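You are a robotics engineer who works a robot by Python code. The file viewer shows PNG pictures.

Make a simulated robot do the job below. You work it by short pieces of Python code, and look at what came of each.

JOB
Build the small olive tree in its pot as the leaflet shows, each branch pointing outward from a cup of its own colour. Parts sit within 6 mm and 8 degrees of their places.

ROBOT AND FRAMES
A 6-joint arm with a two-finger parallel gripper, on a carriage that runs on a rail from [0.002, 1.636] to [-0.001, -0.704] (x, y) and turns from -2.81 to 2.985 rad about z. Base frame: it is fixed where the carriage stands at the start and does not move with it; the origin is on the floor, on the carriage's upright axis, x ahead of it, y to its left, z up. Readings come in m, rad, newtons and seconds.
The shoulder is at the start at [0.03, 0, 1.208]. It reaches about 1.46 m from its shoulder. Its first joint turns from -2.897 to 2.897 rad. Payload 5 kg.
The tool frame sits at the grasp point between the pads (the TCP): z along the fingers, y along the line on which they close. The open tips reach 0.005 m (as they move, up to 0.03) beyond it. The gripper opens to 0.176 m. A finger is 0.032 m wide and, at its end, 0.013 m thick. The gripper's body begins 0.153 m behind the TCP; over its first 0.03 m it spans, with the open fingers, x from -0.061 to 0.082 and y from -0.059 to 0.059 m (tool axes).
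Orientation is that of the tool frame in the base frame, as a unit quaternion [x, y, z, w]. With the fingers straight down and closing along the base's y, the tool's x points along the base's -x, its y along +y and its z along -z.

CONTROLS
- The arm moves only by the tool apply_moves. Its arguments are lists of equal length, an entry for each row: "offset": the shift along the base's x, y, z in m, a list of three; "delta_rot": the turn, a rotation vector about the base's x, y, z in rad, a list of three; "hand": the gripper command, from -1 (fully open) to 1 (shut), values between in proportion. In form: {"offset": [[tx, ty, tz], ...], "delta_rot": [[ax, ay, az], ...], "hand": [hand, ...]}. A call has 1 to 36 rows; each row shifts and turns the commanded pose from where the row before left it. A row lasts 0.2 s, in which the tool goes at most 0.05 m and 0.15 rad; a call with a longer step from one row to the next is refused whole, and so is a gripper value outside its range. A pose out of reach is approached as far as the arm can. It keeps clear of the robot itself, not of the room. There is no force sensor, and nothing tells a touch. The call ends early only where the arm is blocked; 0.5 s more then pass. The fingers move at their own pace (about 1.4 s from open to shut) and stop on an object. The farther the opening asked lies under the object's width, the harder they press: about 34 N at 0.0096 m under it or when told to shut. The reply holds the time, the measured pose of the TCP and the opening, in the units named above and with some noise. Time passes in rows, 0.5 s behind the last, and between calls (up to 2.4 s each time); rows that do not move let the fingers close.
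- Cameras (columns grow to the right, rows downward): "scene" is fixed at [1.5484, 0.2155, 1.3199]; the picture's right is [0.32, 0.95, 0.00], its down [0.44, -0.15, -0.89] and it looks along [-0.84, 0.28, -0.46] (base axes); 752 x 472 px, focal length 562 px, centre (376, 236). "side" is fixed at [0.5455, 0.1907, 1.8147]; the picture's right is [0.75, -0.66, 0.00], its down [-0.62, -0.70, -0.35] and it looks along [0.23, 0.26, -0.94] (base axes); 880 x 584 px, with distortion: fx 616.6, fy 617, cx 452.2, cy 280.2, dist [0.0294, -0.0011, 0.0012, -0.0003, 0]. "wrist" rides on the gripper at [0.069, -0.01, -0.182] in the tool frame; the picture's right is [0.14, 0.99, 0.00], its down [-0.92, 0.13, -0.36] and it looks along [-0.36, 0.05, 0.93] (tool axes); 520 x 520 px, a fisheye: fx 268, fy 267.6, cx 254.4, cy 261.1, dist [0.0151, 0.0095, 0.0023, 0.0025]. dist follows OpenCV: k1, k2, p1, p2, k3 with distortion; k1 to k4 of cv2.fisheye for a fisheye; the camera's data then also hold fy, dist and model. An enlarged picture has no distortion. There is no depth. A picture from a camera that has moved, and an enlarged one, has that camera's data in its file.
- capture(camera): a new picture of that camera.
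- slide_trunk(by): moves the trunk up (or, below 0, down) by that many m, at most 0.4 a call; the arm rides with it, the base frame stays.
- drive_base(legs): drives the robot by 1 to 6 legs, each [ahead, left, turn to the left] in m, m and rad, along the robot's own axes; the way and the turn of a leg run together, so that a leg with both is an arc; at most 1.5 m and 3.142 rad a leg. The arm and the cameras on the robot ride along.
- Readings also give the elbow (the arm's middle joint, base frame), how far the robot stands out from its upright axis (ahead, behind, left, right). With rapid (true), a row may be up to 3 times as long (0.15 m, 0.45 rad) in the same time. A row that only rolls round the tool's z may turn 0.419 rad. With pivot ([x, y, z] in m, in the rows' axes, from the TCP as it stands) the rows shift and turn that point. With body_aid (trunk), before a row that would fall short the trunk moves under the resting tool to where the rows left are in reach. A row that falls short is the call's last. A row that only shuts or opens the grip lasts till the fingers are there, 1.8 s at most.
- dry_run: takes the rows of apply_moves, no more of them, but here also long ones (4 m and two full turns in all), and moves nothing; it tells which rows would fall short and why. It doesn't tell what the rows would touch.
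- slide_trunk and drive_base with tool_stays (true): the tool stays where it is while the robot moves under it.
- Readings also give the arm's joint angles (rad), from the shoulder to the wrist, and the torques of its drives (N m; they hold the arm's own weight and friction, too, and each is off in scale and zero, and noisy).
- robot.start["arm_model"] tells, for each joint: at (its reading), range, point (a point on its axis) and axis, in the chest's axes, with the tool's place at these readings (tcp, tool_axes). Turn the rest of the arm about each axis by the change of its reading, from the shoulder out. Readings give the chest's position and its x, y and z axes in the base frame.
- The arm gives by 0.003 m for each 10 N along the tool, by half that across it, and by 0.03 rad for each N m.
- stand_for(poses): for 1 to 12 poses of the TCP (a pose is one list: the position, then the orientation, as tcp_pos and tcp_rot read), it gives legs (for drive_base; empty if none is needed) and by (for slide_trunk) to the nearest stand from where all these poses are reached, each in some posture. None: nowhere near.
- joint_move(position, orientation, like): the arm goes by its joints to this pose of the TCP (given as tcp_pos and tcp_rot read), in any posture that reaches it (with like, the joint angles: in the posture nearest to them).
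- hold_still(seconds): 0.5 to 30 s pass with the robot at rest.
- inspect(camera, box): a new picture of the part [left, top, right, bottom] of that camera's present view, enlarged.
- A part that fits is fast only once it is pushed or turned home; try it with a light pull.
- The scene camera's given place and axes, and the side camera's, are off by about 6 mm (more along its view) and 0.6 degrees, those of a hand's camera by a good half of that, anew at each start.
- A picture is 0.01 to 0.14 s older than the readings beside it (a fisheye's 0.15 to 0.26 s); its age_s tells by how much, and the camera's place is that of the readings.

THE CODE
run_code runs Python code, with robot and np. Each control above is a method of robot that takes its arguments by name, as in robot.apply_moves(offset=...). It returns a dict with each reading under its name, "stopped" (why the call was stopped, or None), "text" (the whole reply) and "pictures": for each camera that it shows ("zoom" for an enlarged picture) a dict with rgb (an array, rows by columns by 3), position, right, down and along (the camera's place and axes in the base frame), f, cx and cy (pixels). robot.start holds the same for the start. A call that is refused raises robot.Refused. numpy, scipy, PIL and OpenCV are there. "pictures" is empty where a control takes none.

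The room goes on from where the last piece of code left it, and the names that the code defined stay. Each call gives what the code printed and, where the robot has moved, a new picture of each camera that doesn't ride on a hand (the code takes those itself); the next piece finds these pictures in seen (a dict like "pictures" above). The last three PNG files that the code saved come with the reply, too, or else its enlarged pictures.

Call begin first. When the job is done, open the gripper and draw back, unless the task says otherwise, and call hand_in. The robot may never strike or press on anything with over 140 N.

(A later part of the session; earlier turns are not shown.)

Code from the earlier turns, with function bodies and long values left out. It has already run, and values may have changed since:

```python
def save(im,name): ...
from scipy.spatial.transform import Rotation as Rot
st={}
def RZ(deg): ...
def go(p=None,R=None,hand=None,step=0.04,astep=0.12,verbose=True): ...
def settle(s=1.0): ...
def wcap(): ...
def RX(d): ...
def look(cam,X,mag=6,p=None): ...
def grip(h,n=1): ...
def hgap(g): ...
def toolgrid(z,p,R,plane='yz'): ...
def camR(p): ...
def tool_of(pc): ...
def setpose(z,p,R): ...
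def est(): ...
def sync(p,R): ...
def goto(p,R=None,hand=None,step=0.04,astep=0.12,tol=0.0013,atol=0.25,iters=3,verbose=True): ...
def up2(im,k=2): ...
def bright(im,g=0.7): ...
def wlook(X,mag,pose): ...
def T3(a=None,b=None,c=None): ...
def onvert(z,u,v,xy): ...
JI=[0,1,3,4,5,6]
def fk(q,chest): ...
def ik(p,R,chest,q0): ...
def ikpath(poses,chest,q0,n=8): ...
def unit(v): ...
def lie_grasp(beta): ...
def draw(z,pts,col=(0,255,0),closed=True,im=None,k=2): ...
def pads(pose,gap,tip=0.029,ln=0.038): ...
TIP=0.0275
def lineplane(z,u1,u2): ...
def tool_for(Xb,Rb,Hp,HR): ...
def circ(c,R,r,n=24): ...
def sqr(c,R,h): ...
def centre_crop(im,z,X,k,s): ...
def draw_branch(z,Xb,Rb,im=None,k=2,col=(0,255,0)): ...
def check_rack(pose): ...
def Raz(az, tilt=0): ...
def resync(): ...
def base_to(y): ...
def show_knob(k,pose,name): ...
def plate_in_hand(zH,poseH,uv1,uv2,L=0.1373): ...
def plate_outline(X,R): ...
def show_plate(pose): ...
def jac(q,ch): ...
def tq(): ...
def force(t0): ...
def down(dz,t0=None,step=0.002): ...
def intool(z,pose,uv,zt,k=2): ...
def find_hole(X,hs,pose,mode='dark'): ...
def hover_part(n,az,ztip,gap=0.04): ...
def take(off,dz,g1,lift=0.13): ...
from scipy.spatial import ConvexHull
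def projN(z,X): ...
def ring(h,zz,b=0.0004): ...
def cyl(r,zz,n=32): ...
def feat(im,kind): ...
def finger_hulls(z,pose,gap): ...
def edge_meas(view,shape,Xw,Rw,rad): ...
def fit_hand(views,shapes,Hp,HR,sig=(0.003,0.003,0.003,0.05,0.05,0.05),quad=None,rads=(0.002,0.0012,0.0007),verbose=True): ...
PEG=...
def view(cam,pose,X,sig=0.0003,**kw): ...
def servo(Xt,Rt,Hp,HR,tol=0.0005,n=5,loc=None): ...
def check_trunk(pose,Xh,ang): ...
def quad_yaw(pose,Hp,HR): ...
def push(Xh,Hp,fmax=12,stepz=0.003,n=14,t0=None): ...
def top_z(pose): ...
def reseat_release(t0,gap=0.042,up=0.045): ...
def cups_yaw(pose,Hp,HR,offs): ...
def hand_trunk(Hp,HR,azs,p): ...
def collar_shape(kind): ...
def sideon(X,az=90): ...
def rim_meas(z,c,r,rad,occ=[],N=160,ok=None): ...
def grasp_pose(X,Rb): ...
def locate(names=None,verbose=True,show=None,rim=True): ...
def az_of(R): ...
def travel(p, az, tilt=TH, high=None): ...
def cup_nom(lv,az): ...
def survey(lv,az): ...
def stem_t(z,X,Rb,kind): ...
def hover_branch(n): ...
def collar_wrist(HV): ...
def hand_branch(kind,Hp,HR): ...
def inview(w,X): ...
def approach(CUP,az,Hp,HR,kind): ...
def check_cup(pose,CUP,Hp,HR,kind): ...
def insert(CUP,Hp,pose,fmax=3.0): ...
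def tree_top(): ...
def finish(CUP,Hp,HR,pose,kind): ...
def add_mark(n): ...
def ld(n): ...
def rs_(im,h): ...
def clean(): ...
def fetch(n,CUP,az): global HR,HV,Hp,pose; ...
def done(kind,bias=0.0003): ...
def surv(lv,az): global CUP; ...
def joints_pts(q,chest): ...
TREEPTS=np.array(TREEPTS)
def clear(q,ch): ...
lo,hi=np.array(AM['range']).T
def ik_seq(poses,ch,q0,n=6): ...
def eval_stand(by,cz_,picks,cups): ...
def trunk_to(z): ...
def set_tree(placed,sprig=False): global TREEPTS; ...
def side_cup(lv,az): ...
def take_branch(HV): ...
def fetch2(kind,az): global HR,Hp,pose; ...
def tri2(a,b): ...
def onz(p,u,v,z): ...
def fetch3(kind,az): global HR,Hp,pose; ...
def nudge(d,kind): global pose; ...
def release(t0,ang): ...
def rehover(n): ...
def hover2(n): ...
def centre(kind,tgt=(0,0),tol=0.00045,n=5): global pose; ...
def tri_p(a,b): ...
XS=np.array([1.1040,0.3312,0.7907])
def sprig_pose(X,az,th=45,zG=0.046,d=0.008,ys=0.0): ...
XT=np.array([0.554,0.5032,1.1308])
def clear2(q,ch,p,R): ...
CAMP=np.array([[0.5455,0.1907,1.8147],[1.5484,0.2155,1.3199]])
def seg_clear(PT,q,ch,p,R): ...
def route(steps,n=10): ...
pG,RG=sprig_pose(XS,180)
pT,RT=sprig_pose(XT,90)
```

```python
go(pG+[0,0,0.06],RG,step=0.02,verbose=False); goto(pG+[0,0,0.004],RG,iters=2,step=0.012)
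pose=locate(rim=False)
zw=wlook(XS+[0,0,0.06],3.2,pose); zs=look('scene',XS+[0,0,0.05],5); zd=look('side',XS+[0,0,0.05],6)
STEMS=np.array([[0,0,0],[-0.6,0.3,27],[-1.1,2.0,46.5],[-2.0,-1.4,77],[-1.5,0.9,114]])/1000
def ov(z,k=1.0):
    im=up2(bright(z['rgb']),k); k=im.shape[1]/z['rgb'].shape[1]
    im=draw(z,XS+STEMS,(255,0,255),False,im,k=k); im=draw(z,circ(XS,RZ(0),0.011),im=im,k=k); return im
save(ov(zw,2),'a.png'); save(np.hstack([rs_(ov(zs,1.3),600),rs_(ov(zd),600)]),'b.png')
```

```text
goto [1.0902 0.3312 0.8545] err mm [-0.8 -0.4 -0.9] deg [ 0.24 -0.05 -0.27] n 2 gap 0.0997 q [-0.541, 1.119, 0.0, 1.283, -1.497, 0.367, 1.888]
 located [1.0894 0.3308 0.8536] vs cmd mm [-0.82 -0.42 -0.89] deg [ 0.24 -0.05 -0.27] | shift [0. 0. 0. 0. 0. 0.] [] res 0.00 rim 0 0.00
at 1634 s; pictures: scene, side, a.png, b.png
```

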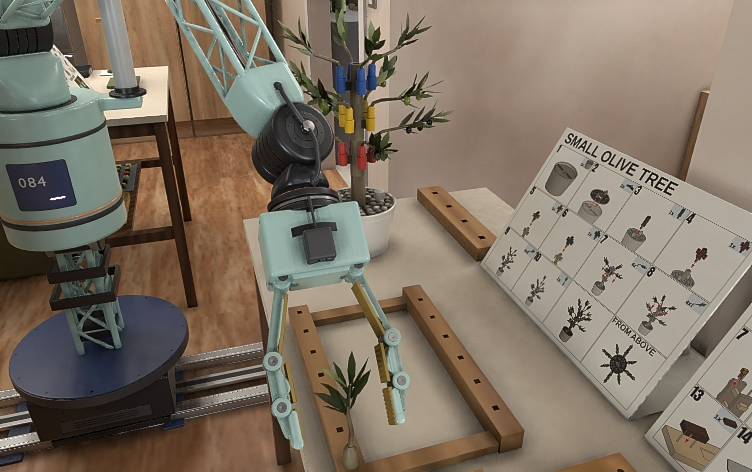

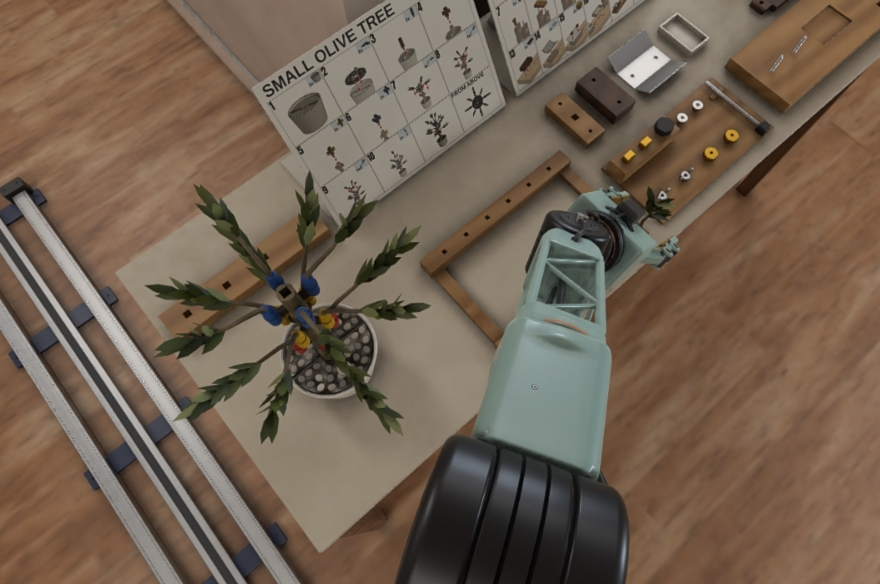

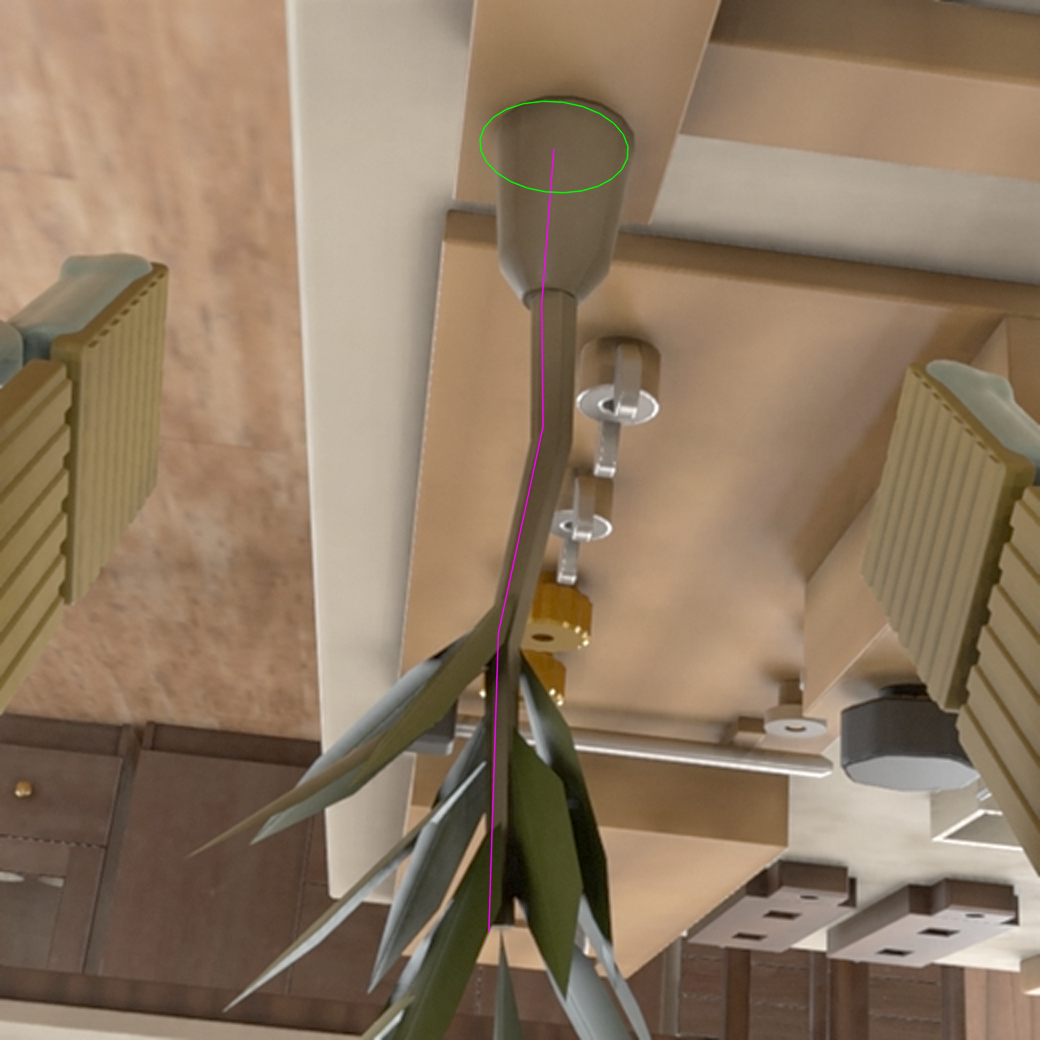

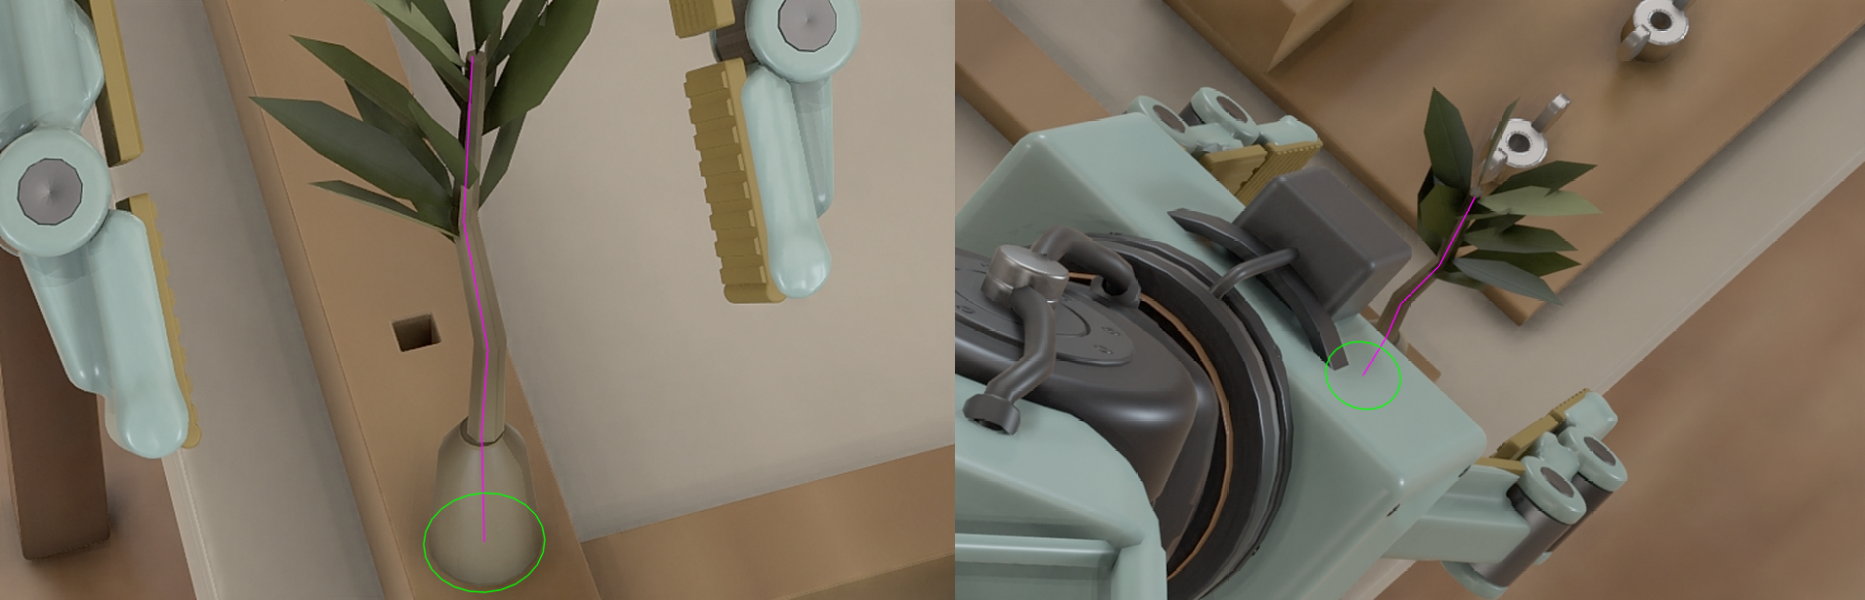

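```python
C=XS+[-0.0011,0.0026,0.0465]; RG2=RX(1.8)*RG; pG2=C+RG2.apply([0,-0.0003,0.008-TIP])
sync(*pose); goto(pG2+[0,0,0.002],RG2,iters=2,step=0.005); grip(hgap(0.04)); grip(hgap(0.02)); goto(pG2,RG2,iters=2,step=0.005)
pose=locate(rim=False)
zw=wlook(XS+[0,0,0.04],5,pose); zs=look('scene',XS+[0,0,0.05],6); zd=look('side',XS+[0,0,0.05],6)
def ov2(z,k):
    im=ov(z,k); k=im.shape[1]/z['rgb'].shape[1]
    return draw(z,pose[0]+pose[1].apply([[-0.016,0.0003,TIP],[0.016,0.0003,TIP],[0.016,0.0003,-0.005],[-0.016,0.0003,-0.005]]),(0,255,255),im=im,k=k)
save(ov2(zw,2),'a.png'); save(np.hstack([rs_(ov2(zs,1.3),600),rs_(ov2(zd,1),600)]),'b.png')
```

```text
goto [1.0891 0.3331 0.853 ] err mm [-0.2  0.4 -0.6] deg [-0.03 -0.07  0.23] n 1 gap 0.0997 q [-0.536, 1.114, 0.0, 1.297, -1.553, 0.339, 1.953]
goto [1.0891 0.3331 0.851 ] err mm [ 0.4 -0.7  0.9] deg [ 0.   -0.07  0.22] n 1 gap 0.0205 q [-0.534, 1.117, 0.0, 1.293, -1.553, 0.339, 1.955]
 located [1.0895 0.3324 0.8518] vs cmd mm [ 0.41 -0.69  0.86] deg [ 0.   -0.07  0.22] | shift [0. 0. 0. 0. 0. 0.] [] res 0.00 rim 0 0.00
at 1639 s; pictures: scene, side, a.png, b.png
```

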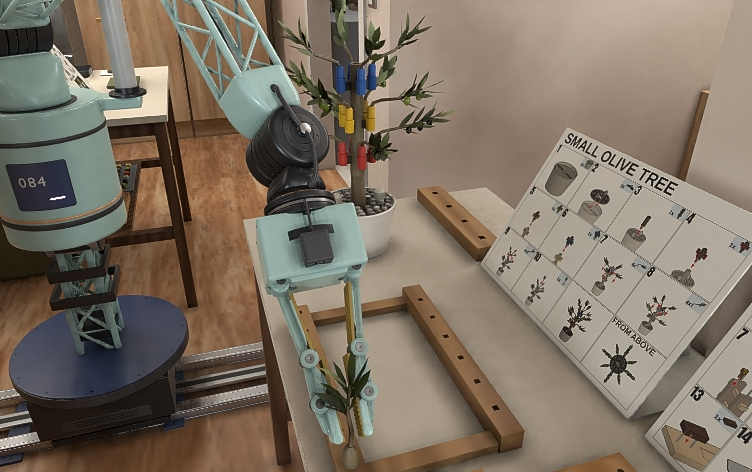

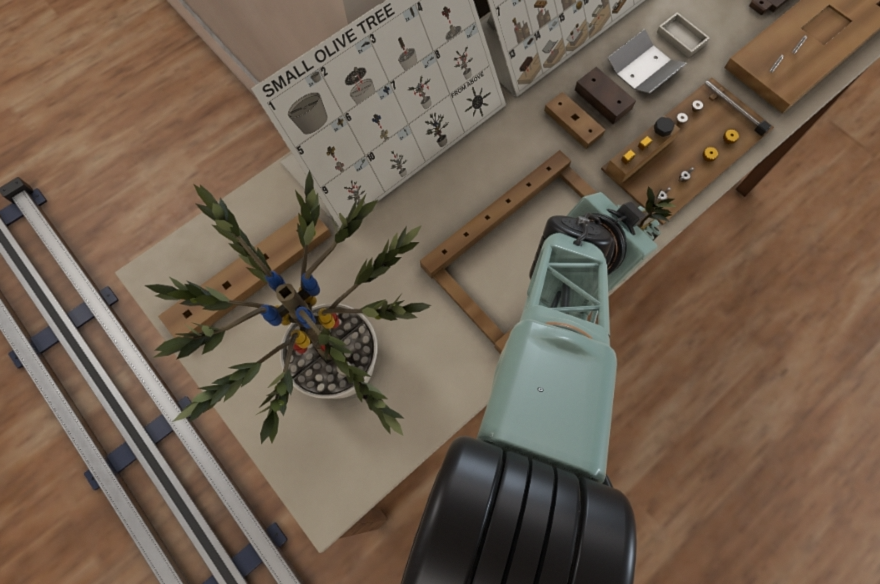

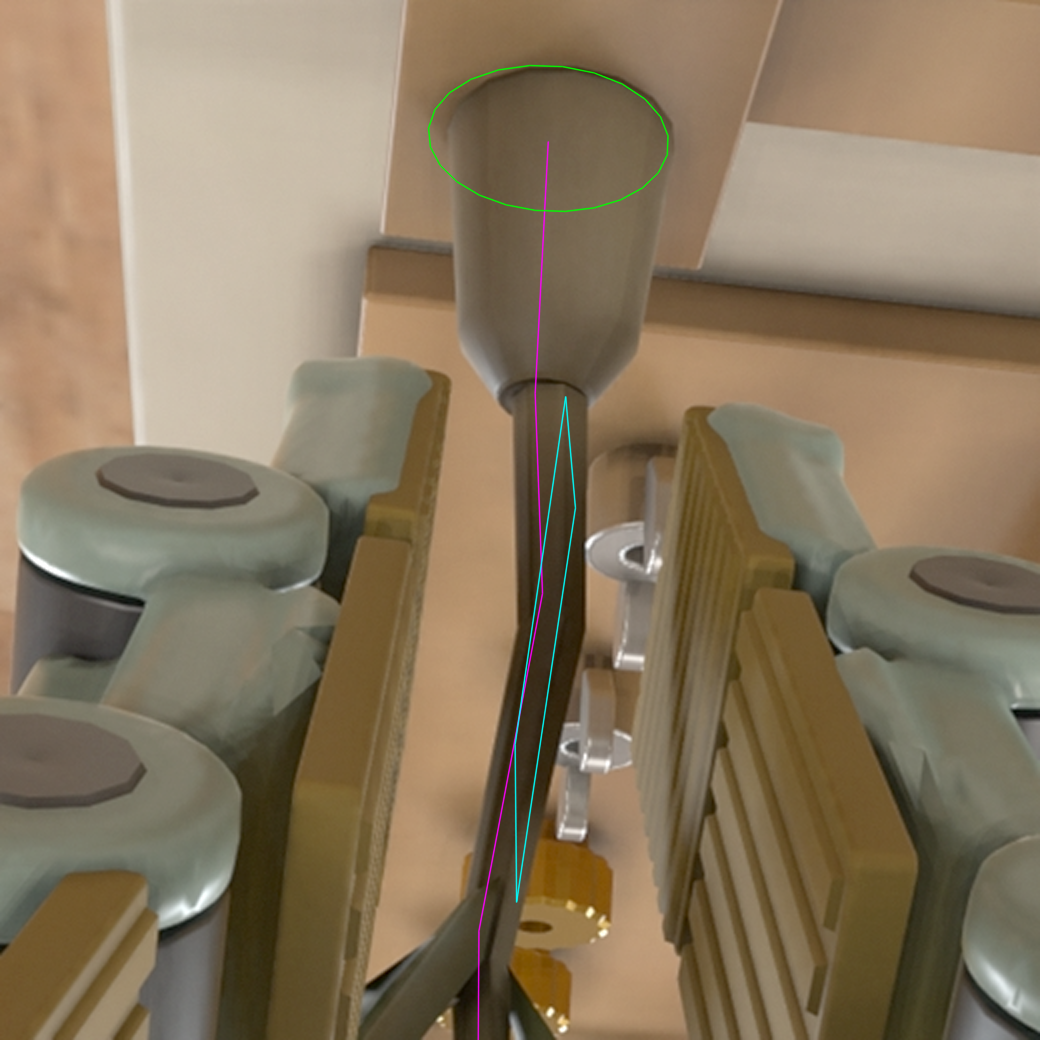

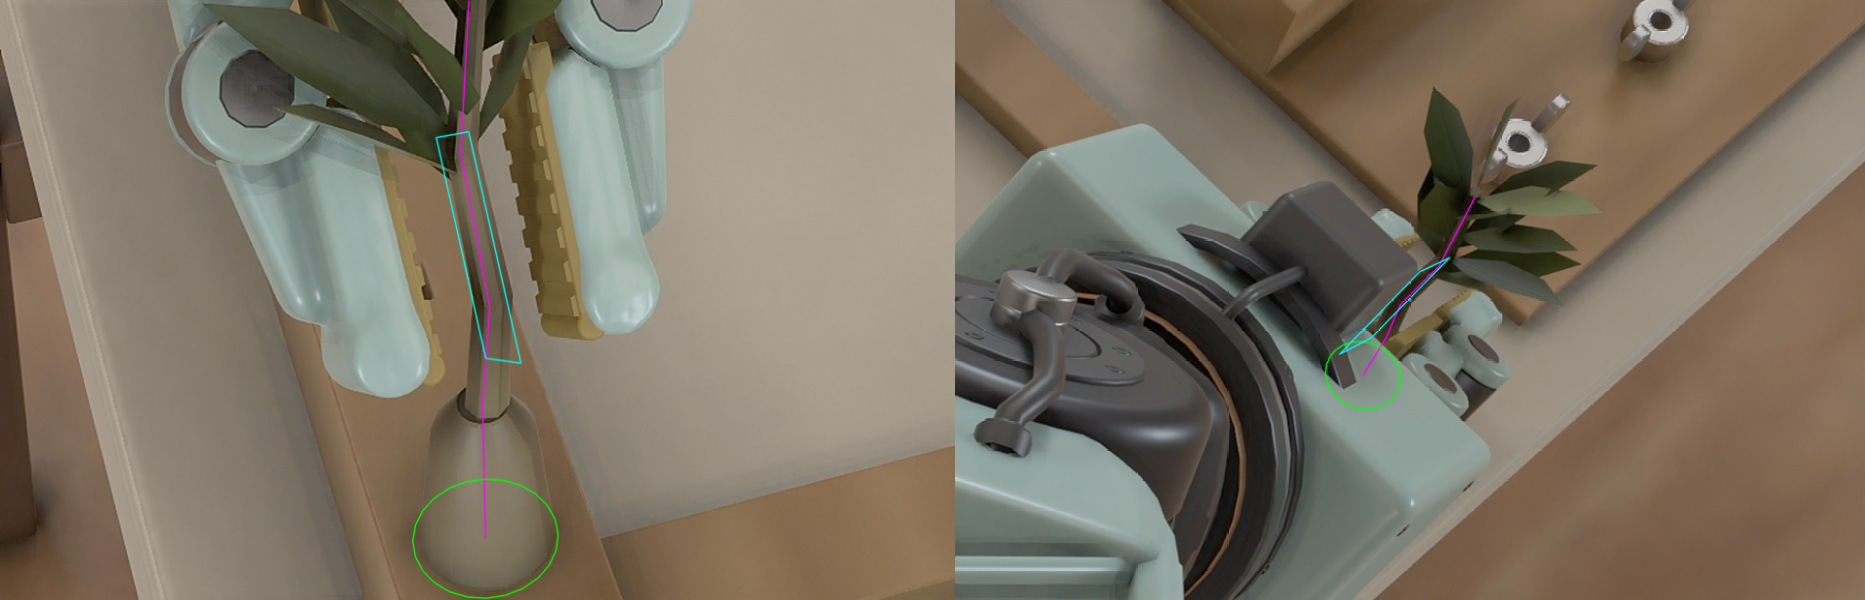

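```python
go(st['p']+[0,0.0002,-0.001],verbose=False); settle(0.8); t0=tq(); pose0=locate(rim=False,verbose=False)
grip(hgap(0.011)); grip(hgap(0.0045)); r=settle(0.6); print('light gap',r['finger_gap'],force(t0))
grip(1); r=settle(0.7); print('gap',r['finger_gap'],force(t0)); assert 0.004<r['finger_gap']<0.0095
for i in range(5):
    go(st['p']+[0,0,0.007],step=0.0025,verbose=False); settle(0.5); f=force(t0); print('  pull F',f); assert abs(f[2])<6
go(st['p']+[0,0,0.03],step=0.01,verbose=False); settle(1.0)
Hp=pose0[1].inv().apply(XS+[0,0.0012,0]-pose0[0]); HR=pose0[1].inv()
pose=locate(rim=False); X=pose[0]+pose[1].apply(Hp); Rb=pose[1]*HR
def ov3(z,k):
    im=up2(bright(z['rgb']),k); k=im.shape[1]/z['rgb'].shape[1]; W_=X+Rb.apply(PEG['V'])
    im=draw(z,W_[ConvexHull(projN(z,W_)).vertices],im=im,k=k); return draw(z,circ(X,Rb,0.0105),im=im,k=k)
save(ov3(wlook(X,5,pose),2),'a.png'); save(ov3(look('scene',X,6),1.5),'b.png'); print(PEG['V'].min(0))
```

```text
light gap 0.0074 [-0.1 -0.   0.1]
gap 0.0074 [-0.4 -0.1  0.3]
  pull F [-1.3 -0.9  0.8]
  pull F [-1.8 -0.9  0.8]
  pull F [-2.  -0.9  1.1]
  pull F [-2.5 -1.1  1.5]
  pull F [-2.3 -1.   1.4]
 located [1.0907 0.3327 0.9147] vs cmd mm [ 1.55 -0.6  -0.29] deg [-0.04 -0.07  0.29] | shift [0. 0. 0. 0. 0. 0.] [] res 0.00 rim 0 0.00
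[-0.0055 -0.0055 -0.0265]
at 1657 s; pictures: scene, side, a.png, b.png
```

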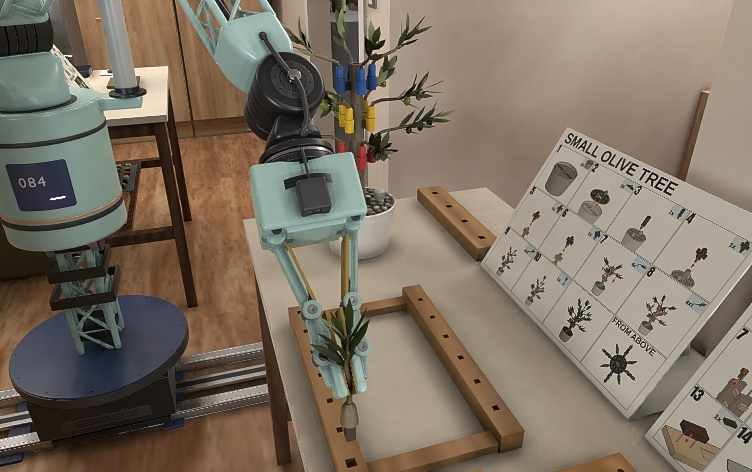

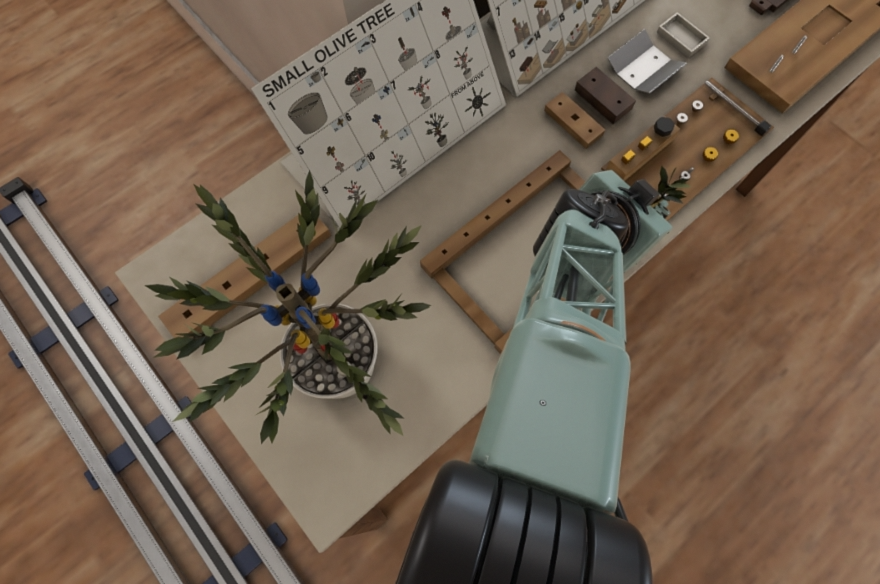

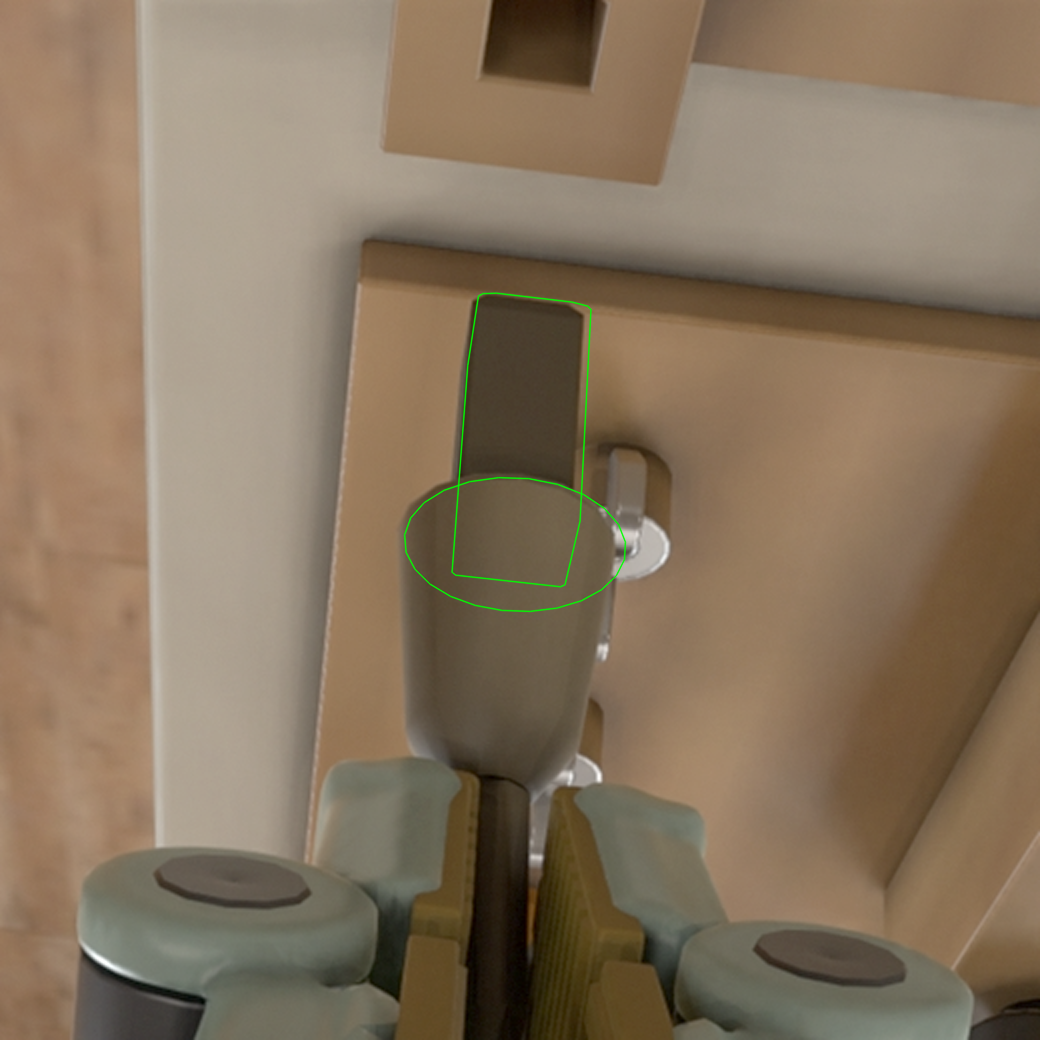

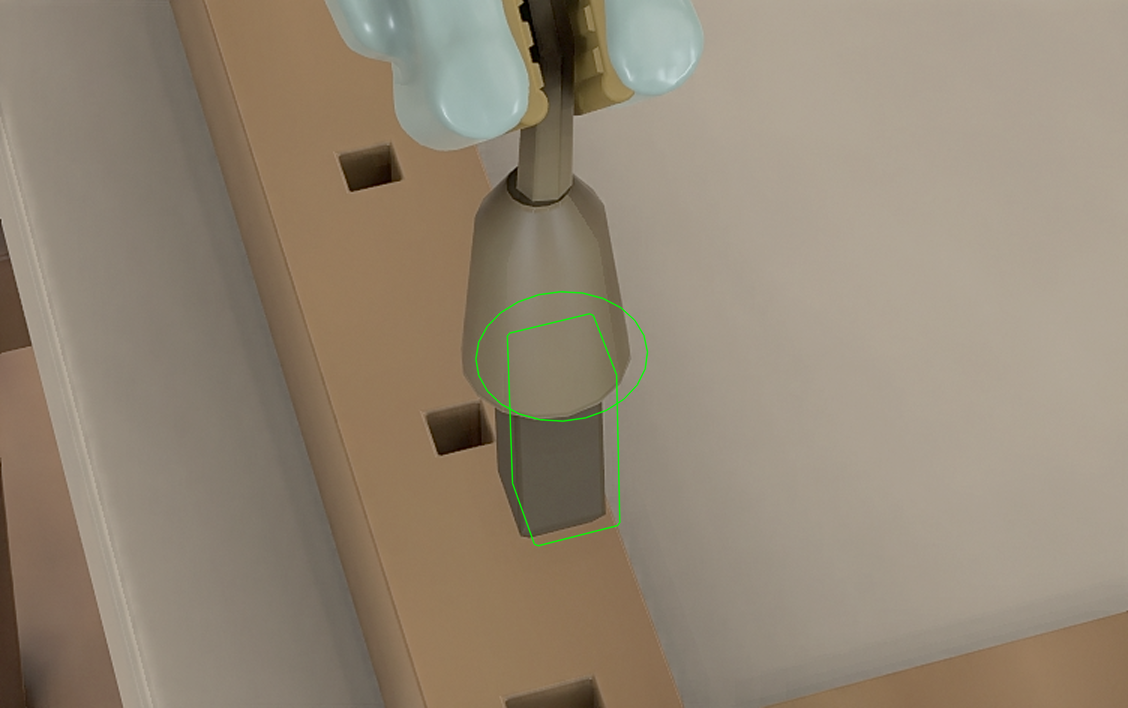

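```python
Rt90=RZ(-90)*HR.inv()   # tool orientation that holds the sprig upright, from the +y side
route([dict(p=st['p']+[0,0,0.11]),dict(p=[0.98,0.33,1.07],R=Raz(180,10)),dict(p=[0.92,0.33,1.07],R=Raz(90,10)),dict(by=0.72),dict(cz=1.2),dict(p=[0.90,0.48,1.1],R=Rt90)])
go(st['p']+[0,0,0.11],step=0.02,verbose=False); go([0.98,0.33,1.07],Raz(180,10),step=0.025,astep=0.06,verbose=False); go([0.92,0.33,1.07],Raz(90,10),astep=0.1); resync()
base_to(0.72); trunk_to(1.2); tree_top()
```

```text
[1.089 0.333 1.025] [-0.15  1.16] margin 1.03 q6 0.35 tree 0.06 cam 0.19 err 0.0000 dq 0.03 [-0.52  0.94  0.    1.29 -1.07  0.39  1.45]
[0.98 0.33 1.07] [-0.15  1.16] margin 0.92 q6 0.42 tree 0.13 cam 0.18 err 0.0000 dq 0.21 [-0.49  0.94  0.    0.95 -0.09  1.09  0.53]
[0.92 0.33 1.07] [-0.15  1.16] margin 0.60 q6 1.11 tree 0.14 cam 0.19 err 0.0000 dq 0.18 [-0.54  1.01  0.    0.82 -0.15  1.41  2.15]
[0.92 0.33 1.07] [0.72 1.16] margin 0.72 q6 1.00 tree 0.07 cam 0.12 err 0.0000 dq 0.20 [ 0.36  0.83  0.    1.21 -0.19  1.05  1.3 ]
[0.92 0.33 1.07] [0.72 1.2 ] margin 0.96 q6 1.00 tree 0.11 cam 0.28 err 0.0000 dq 0.01 [ 0.36  0.85  0.    1.24 -0.19  1.    1.32]
[0.9  0.48 1.1 ] [0.72 1.2 ] margin 0.81 q6 0.91 tree 0.07 cam 0.30 err 0.0000 dq 0.10 [ 0.    0.78  0.    1.55 -0.96  1.04  2.19]
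at [0.921, 0.3294, 1.0695] err mm [ 1.  -0.6 -0.5] rot err deg [-0.23  0.01  0.16] gap 0.0074 q [-0.555, 1.012, 0.0, 0.806, -0.152, 1.417, 2.14]
base [0.0008, 0.7168, -0.012] None [0.9194, 0.3196, 1.0686]
chest [0.0003, 0.719, 1.1967] None [0.9191, 0.3182, 1.0689] [0.36, 0.853, 0.0, 1.236, -0.195, 0.995, 1.312]
tree top off mm [-0.    0.64] ang 0.49
at 1687 s; pictures: scene, side, 3802_zoom.png
```

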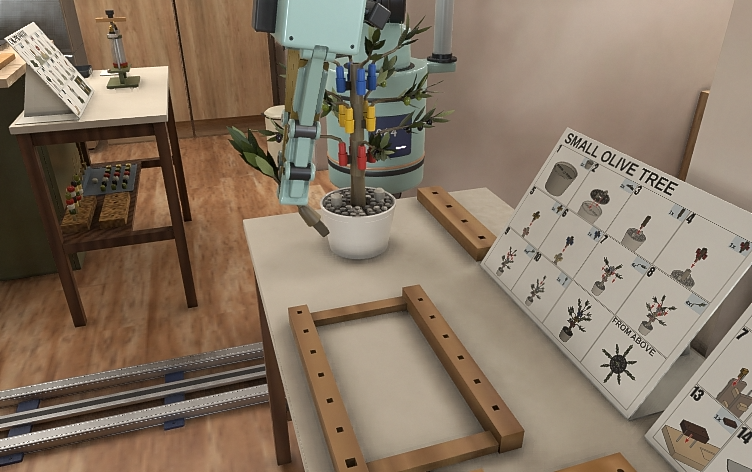

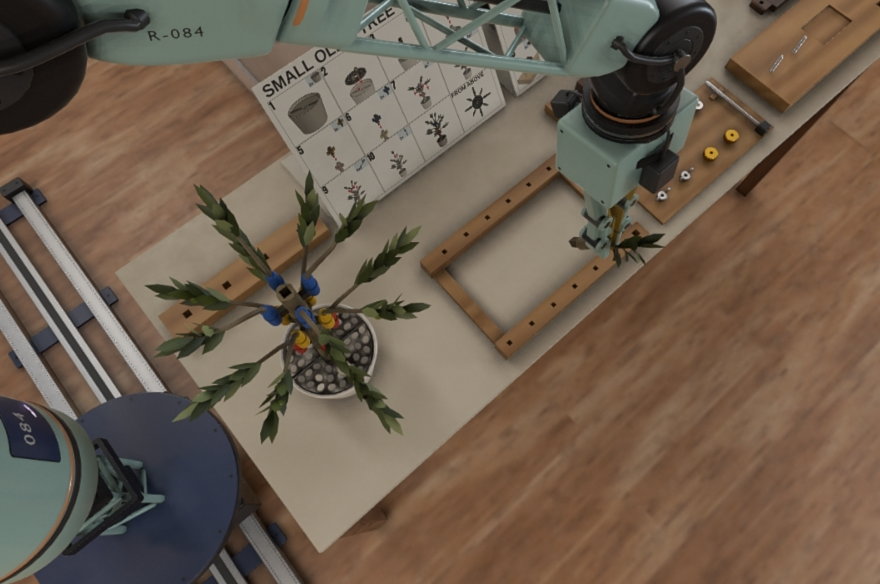

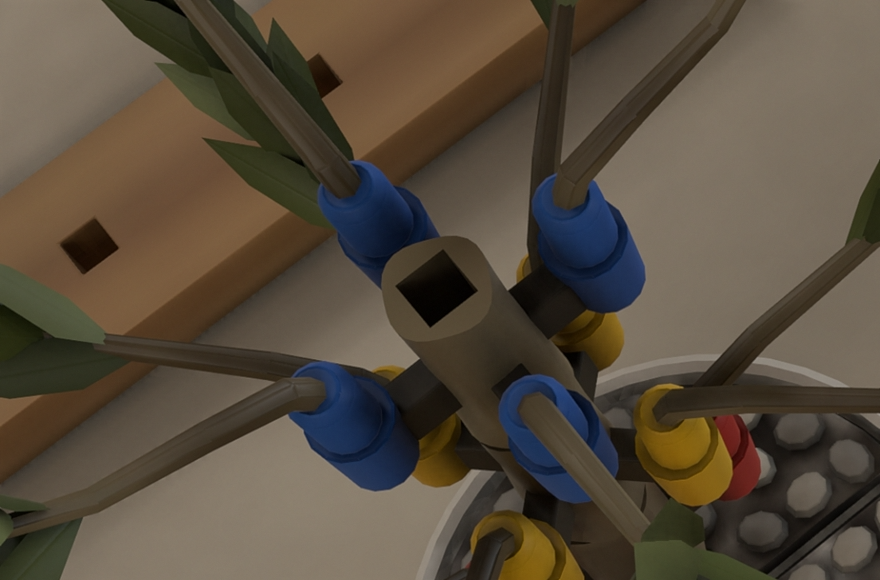

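```python
Xst=np.array([0.86,0.535,1.05]); p,R=tool_for(Xst,RZ(-90),Hp,HR)
route([dict(p=[0.90,0.48,1.1],R=R),dict(p=p)])
go([0.90,0.48,1.1],R,step=0.025,astep=0.07,verbose=False); goto(p,R,iters=2,step=0.02); pose=locate(); X=pose[0]+pose[1].apply(Hp)
BULB=dict(V=np.array(cyl(0.0105,0.0002)+cyl(0.0082,0.020)+cyl(0.0042,0.027)),kind='dark',use=lambda P:P[2]<0.019)
pg=dict(PEG); pg['cams']=('scene','side','wrist'); pg['occ']=[BULB['V']]
vs=[view(c,pose,X,sig=0.0002,focus=[0,0,-0.005],ppm=8000) for c in('scene','side','wrist')]
Hp2,HR2,tiles,pl=fit_hand(vs,[pg],Hp,HR,sig=(0.002,0.002,0.002,0.04,0.04,0.04),rads=(0.003,0.0015,0.0007,0.0005))
save(np.hstack(tiles),'b.png'); print(np.round([(a[0]-X)*1000 for a in pl],2))
```

```text
[0.9  0.48 1.1 ] [0.72 1.2 ] margin 0.81 q6 0.90 tree 0.07 cam 0.29 err 0.0000 dq 0.10 [ 0.    0.78  0.    1.55 -0.96  1.04  2.19]
[0.859 0.549 1.11 ] [0.72 1.2 ] margin 0.73 q6 1.04 tree 0.09 cam 0.44 err 0.0000 dq 0.01 [-0.08  0.73  0.    1.65 -0.94  1.06  2.27]
goto [0.8594 0.5488 1.1097] err mm [ 0.4  0.7 -0.1] deg [-0.09  0.13 -0.07] n 2 gap 0.0074 q [-0.089, 0.728, 0.0, 1.646, -0.941, 1.068, 2.267]
 located [0.8592 0.5496 1.1112] vs cmd mm [-0.24  0.8   1.45] deg [-0.14  0.2  -0.08] | shift [-0.7  0.1  1.5 -0.9  1.1 -0.1] ['F0'] res 1.65 rim 71 0.15
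fit d mm [ 1.07 -0.71 -0.29] deg [ 0.49  0.53 -0.51] sd [0.16 0.08 0.1 ] [0.24 0.31 0.24] view shifts [[-0.4, -0.6, 0.4], [0.1, 0.1, 0.1], [0.0, 0.0, -0.0]] n [77, 52, 69] med res mm 0.054
[[-1.1  -1.67  0.11]
 [-0.64 -0.96 -0.18]
 [-0.71 -1.07 -0.28]]
at 1693 s; pictures: scene, side, b.png
```

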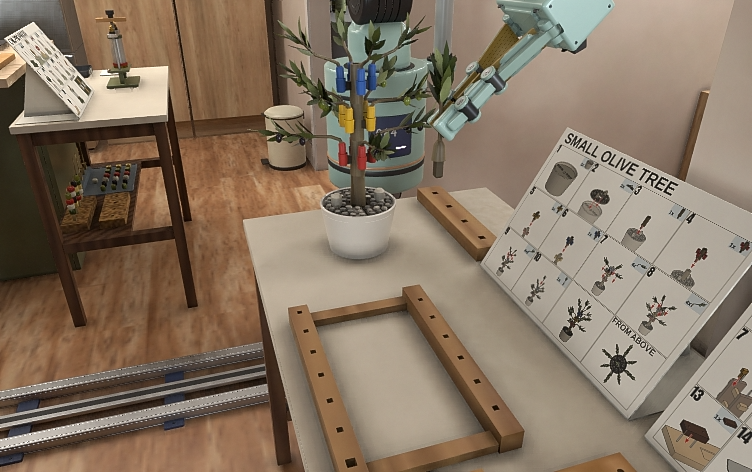

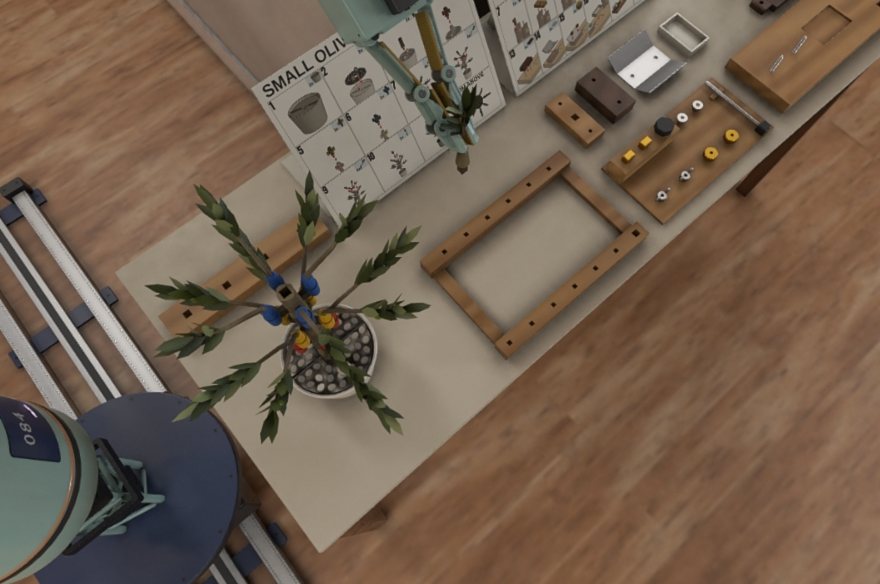

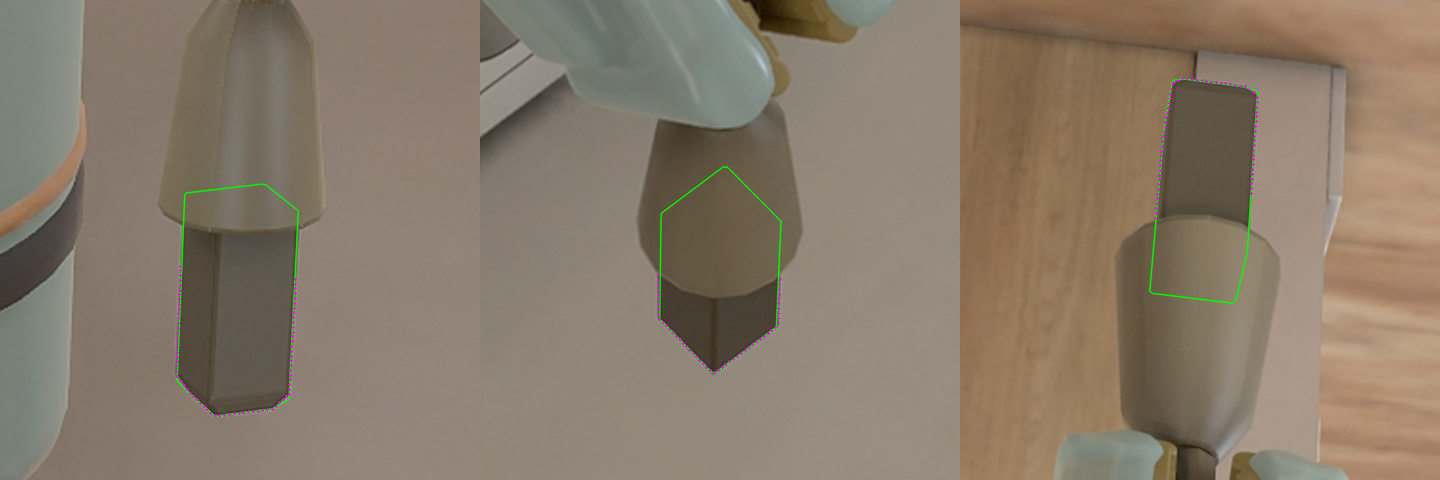

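```python
Hp,HR=Hp2,HR2
XT=np.array([0.554,0.50324,1.1308]); RTt=RZ(-89.5); pT,RT=tool_for(XT,RTt,Hp,HR)
route([dict(p=[0.86,0.55,1.37],R=RT),dict(p=[pT[0],pT[1],1.37]),dict(p=pT)])
go([0.86,0.55,1.37],RT,step=0.03,verbose=False); go([pT[0],pT[1],1.37],step=0.03,verbose=False); goto(pT+[0,0,0.11],iters=2,step=0.02); goto(pT+[0,0,0.0385],iters=2,step=0.012)
def check_top(pose,ppm=9000,wrist=True):
    X=pose[0]+pose[1].apply(Hp); Rb=pose[1]*HR; tiles=[]
    for c in('scene','side','wrist'):
        F=(X+XT)/2-[0,0,0.006]; z=wlook(F,6,pose) if c=='wrist' else look(c,F); k=ppm/(z['f']/((X-z['position'])@z['along'])); im=up2(bright(z['rgb']),k); k=im.shape[1]/z['rgb'].shape[1]
        W_=X+Rb.apply(PEG['V']); im=draw(z,W_[ConvexHull(projN(z,W_)).vertices],im=im,k=k); im=draw(z,circ(X,Rb,0.0105),im=im,k=k)
        im=draw(z,sqr(XT,RTt,0.00575),(0,255,255),im=im,k=k); tiles.append(centre_crop(im,z,F,k,300))
    save(np.hstack(tiles),'b.png'); print('base off mm',np.round((X-XT)*1000,2),'deg',np.round(np.degrees((Rb*RTt.inv()).as_rotvec()),2))
pose=locate(); check_top(pose)
```

```text
[0.86 0.55 1.37] [0.72 1.2 ] margin 0.67 q6 1.09 tree 0.12 cam 0.46 err 0.0000 dq 0.04 [-0.08  0.53  0.    1.41 -0.82  1.34  1.9 ]
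[0.554 0.519 1.37 ] [0.72 1.2 ] margin 0.47 q6 1.17 tree 0.20 cam 0.45 err 0.0000 dq 0.08 [-0.07  0.09  0.    2.1  -0.89  1.17  2.09]
[0.554 0.519 1.191] [0.72 1.2 ] margin 0.26 q6 0.94 tree 0.02 cam 0.47 err 0.0000 dq 0.05 [-0.07  0.3   0.    2.3  -1.08  0.94  2.48]
goto [0.5543 0.5186 1.3007] err mm [-0.9 -0.7 -0.9] deg [ 0.21 -0.14 -0.09] n 2 gap 0.0074 q [-0.08, 0.161, 0.0, 2.189, -0.944, 1.073, 2.231]
goto [0.5543 0.5186 1.2292] err mm [-1.1  0.7  0.1] deg [-0.14 -0.1   0.03] n 1 gap 0.0074 q [-0.084, 0.244, 0.0, 2.272, -1.033, 0.984, 2.396]
 located [0.5521 0.519  1.23  ] vs cmd mm [-2.25  0.39  0.89] deg [-0.17 -0.03  0.03] | shift [-1.2 -0.3  0.8 -0.4  1.2 -0.1] [] res 0.00 rim 111 0.05
base off mm [-2.21  0.22 39.43] deg [-0.17 -0.03  0.03]
at 1704 s; pictures: scene, side, b.png
```

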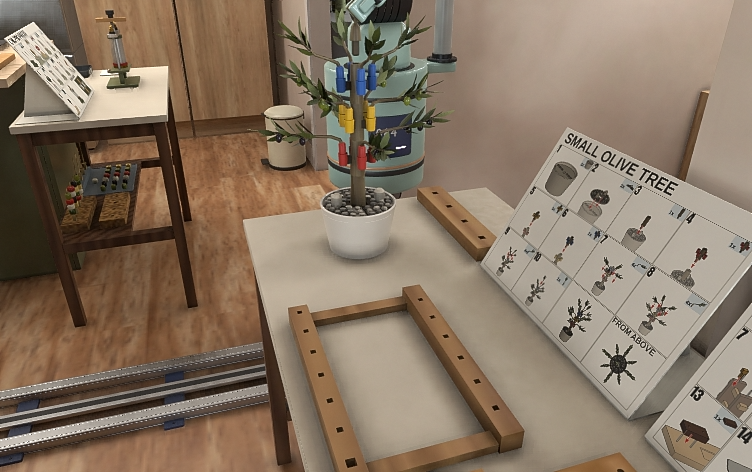

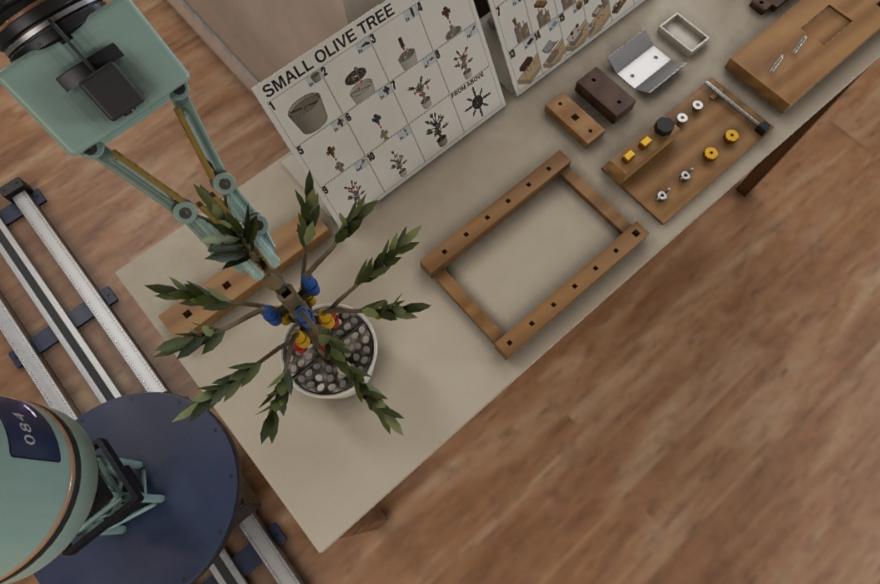

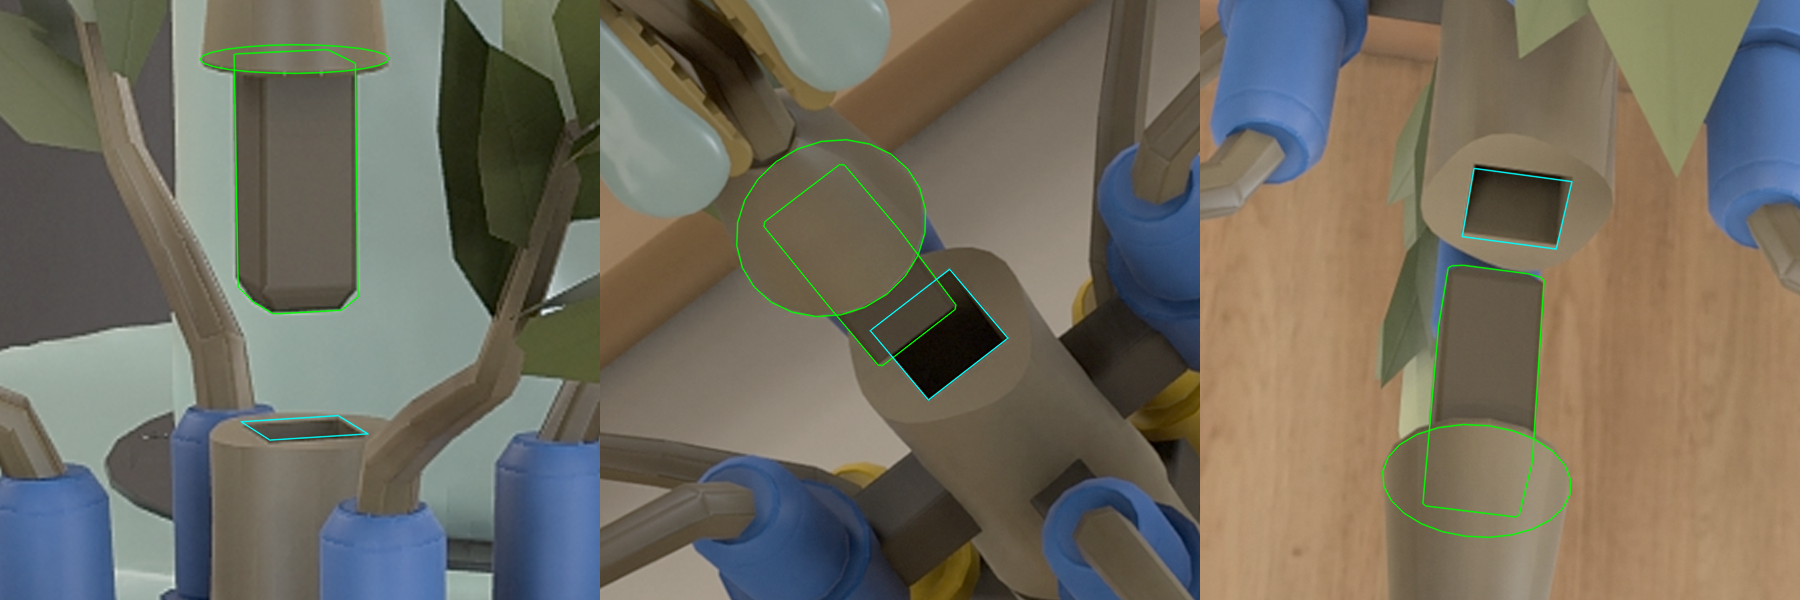

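```python
sync(*pose)
pose=servo(XT+[0,0,0.0298],RTt,Hp,HR,tol=0.0004,n=3)
for i in range(5):
    e=pose[0]+pose[1].apply(Hp)-XT
    if np.abs(e[:2]).max()<0.0004: break
    go(st['p']-0.6*np.array([e[0],e[1],0]),verbose=False); settle(0.9); pose=locate(verbose=False); print(np.round((pose[0]+pose[1].apply(Hp)-XT)*1000,2))
check_top(pose); print(st['loc'])
```

```text
servo err mm [ 0.28 -0.16  0.65] deg [-0.18 -0.08  0.04]
base off mm [ 0.28 -0.16 30.45] deg [-0.18 -0.08  0.04]
{'n': [], 'nrim': 111, 'mres': 0, 'rimres': 0.04974510453267859}
at 1706 s; pictures: scene, side, b.png
```

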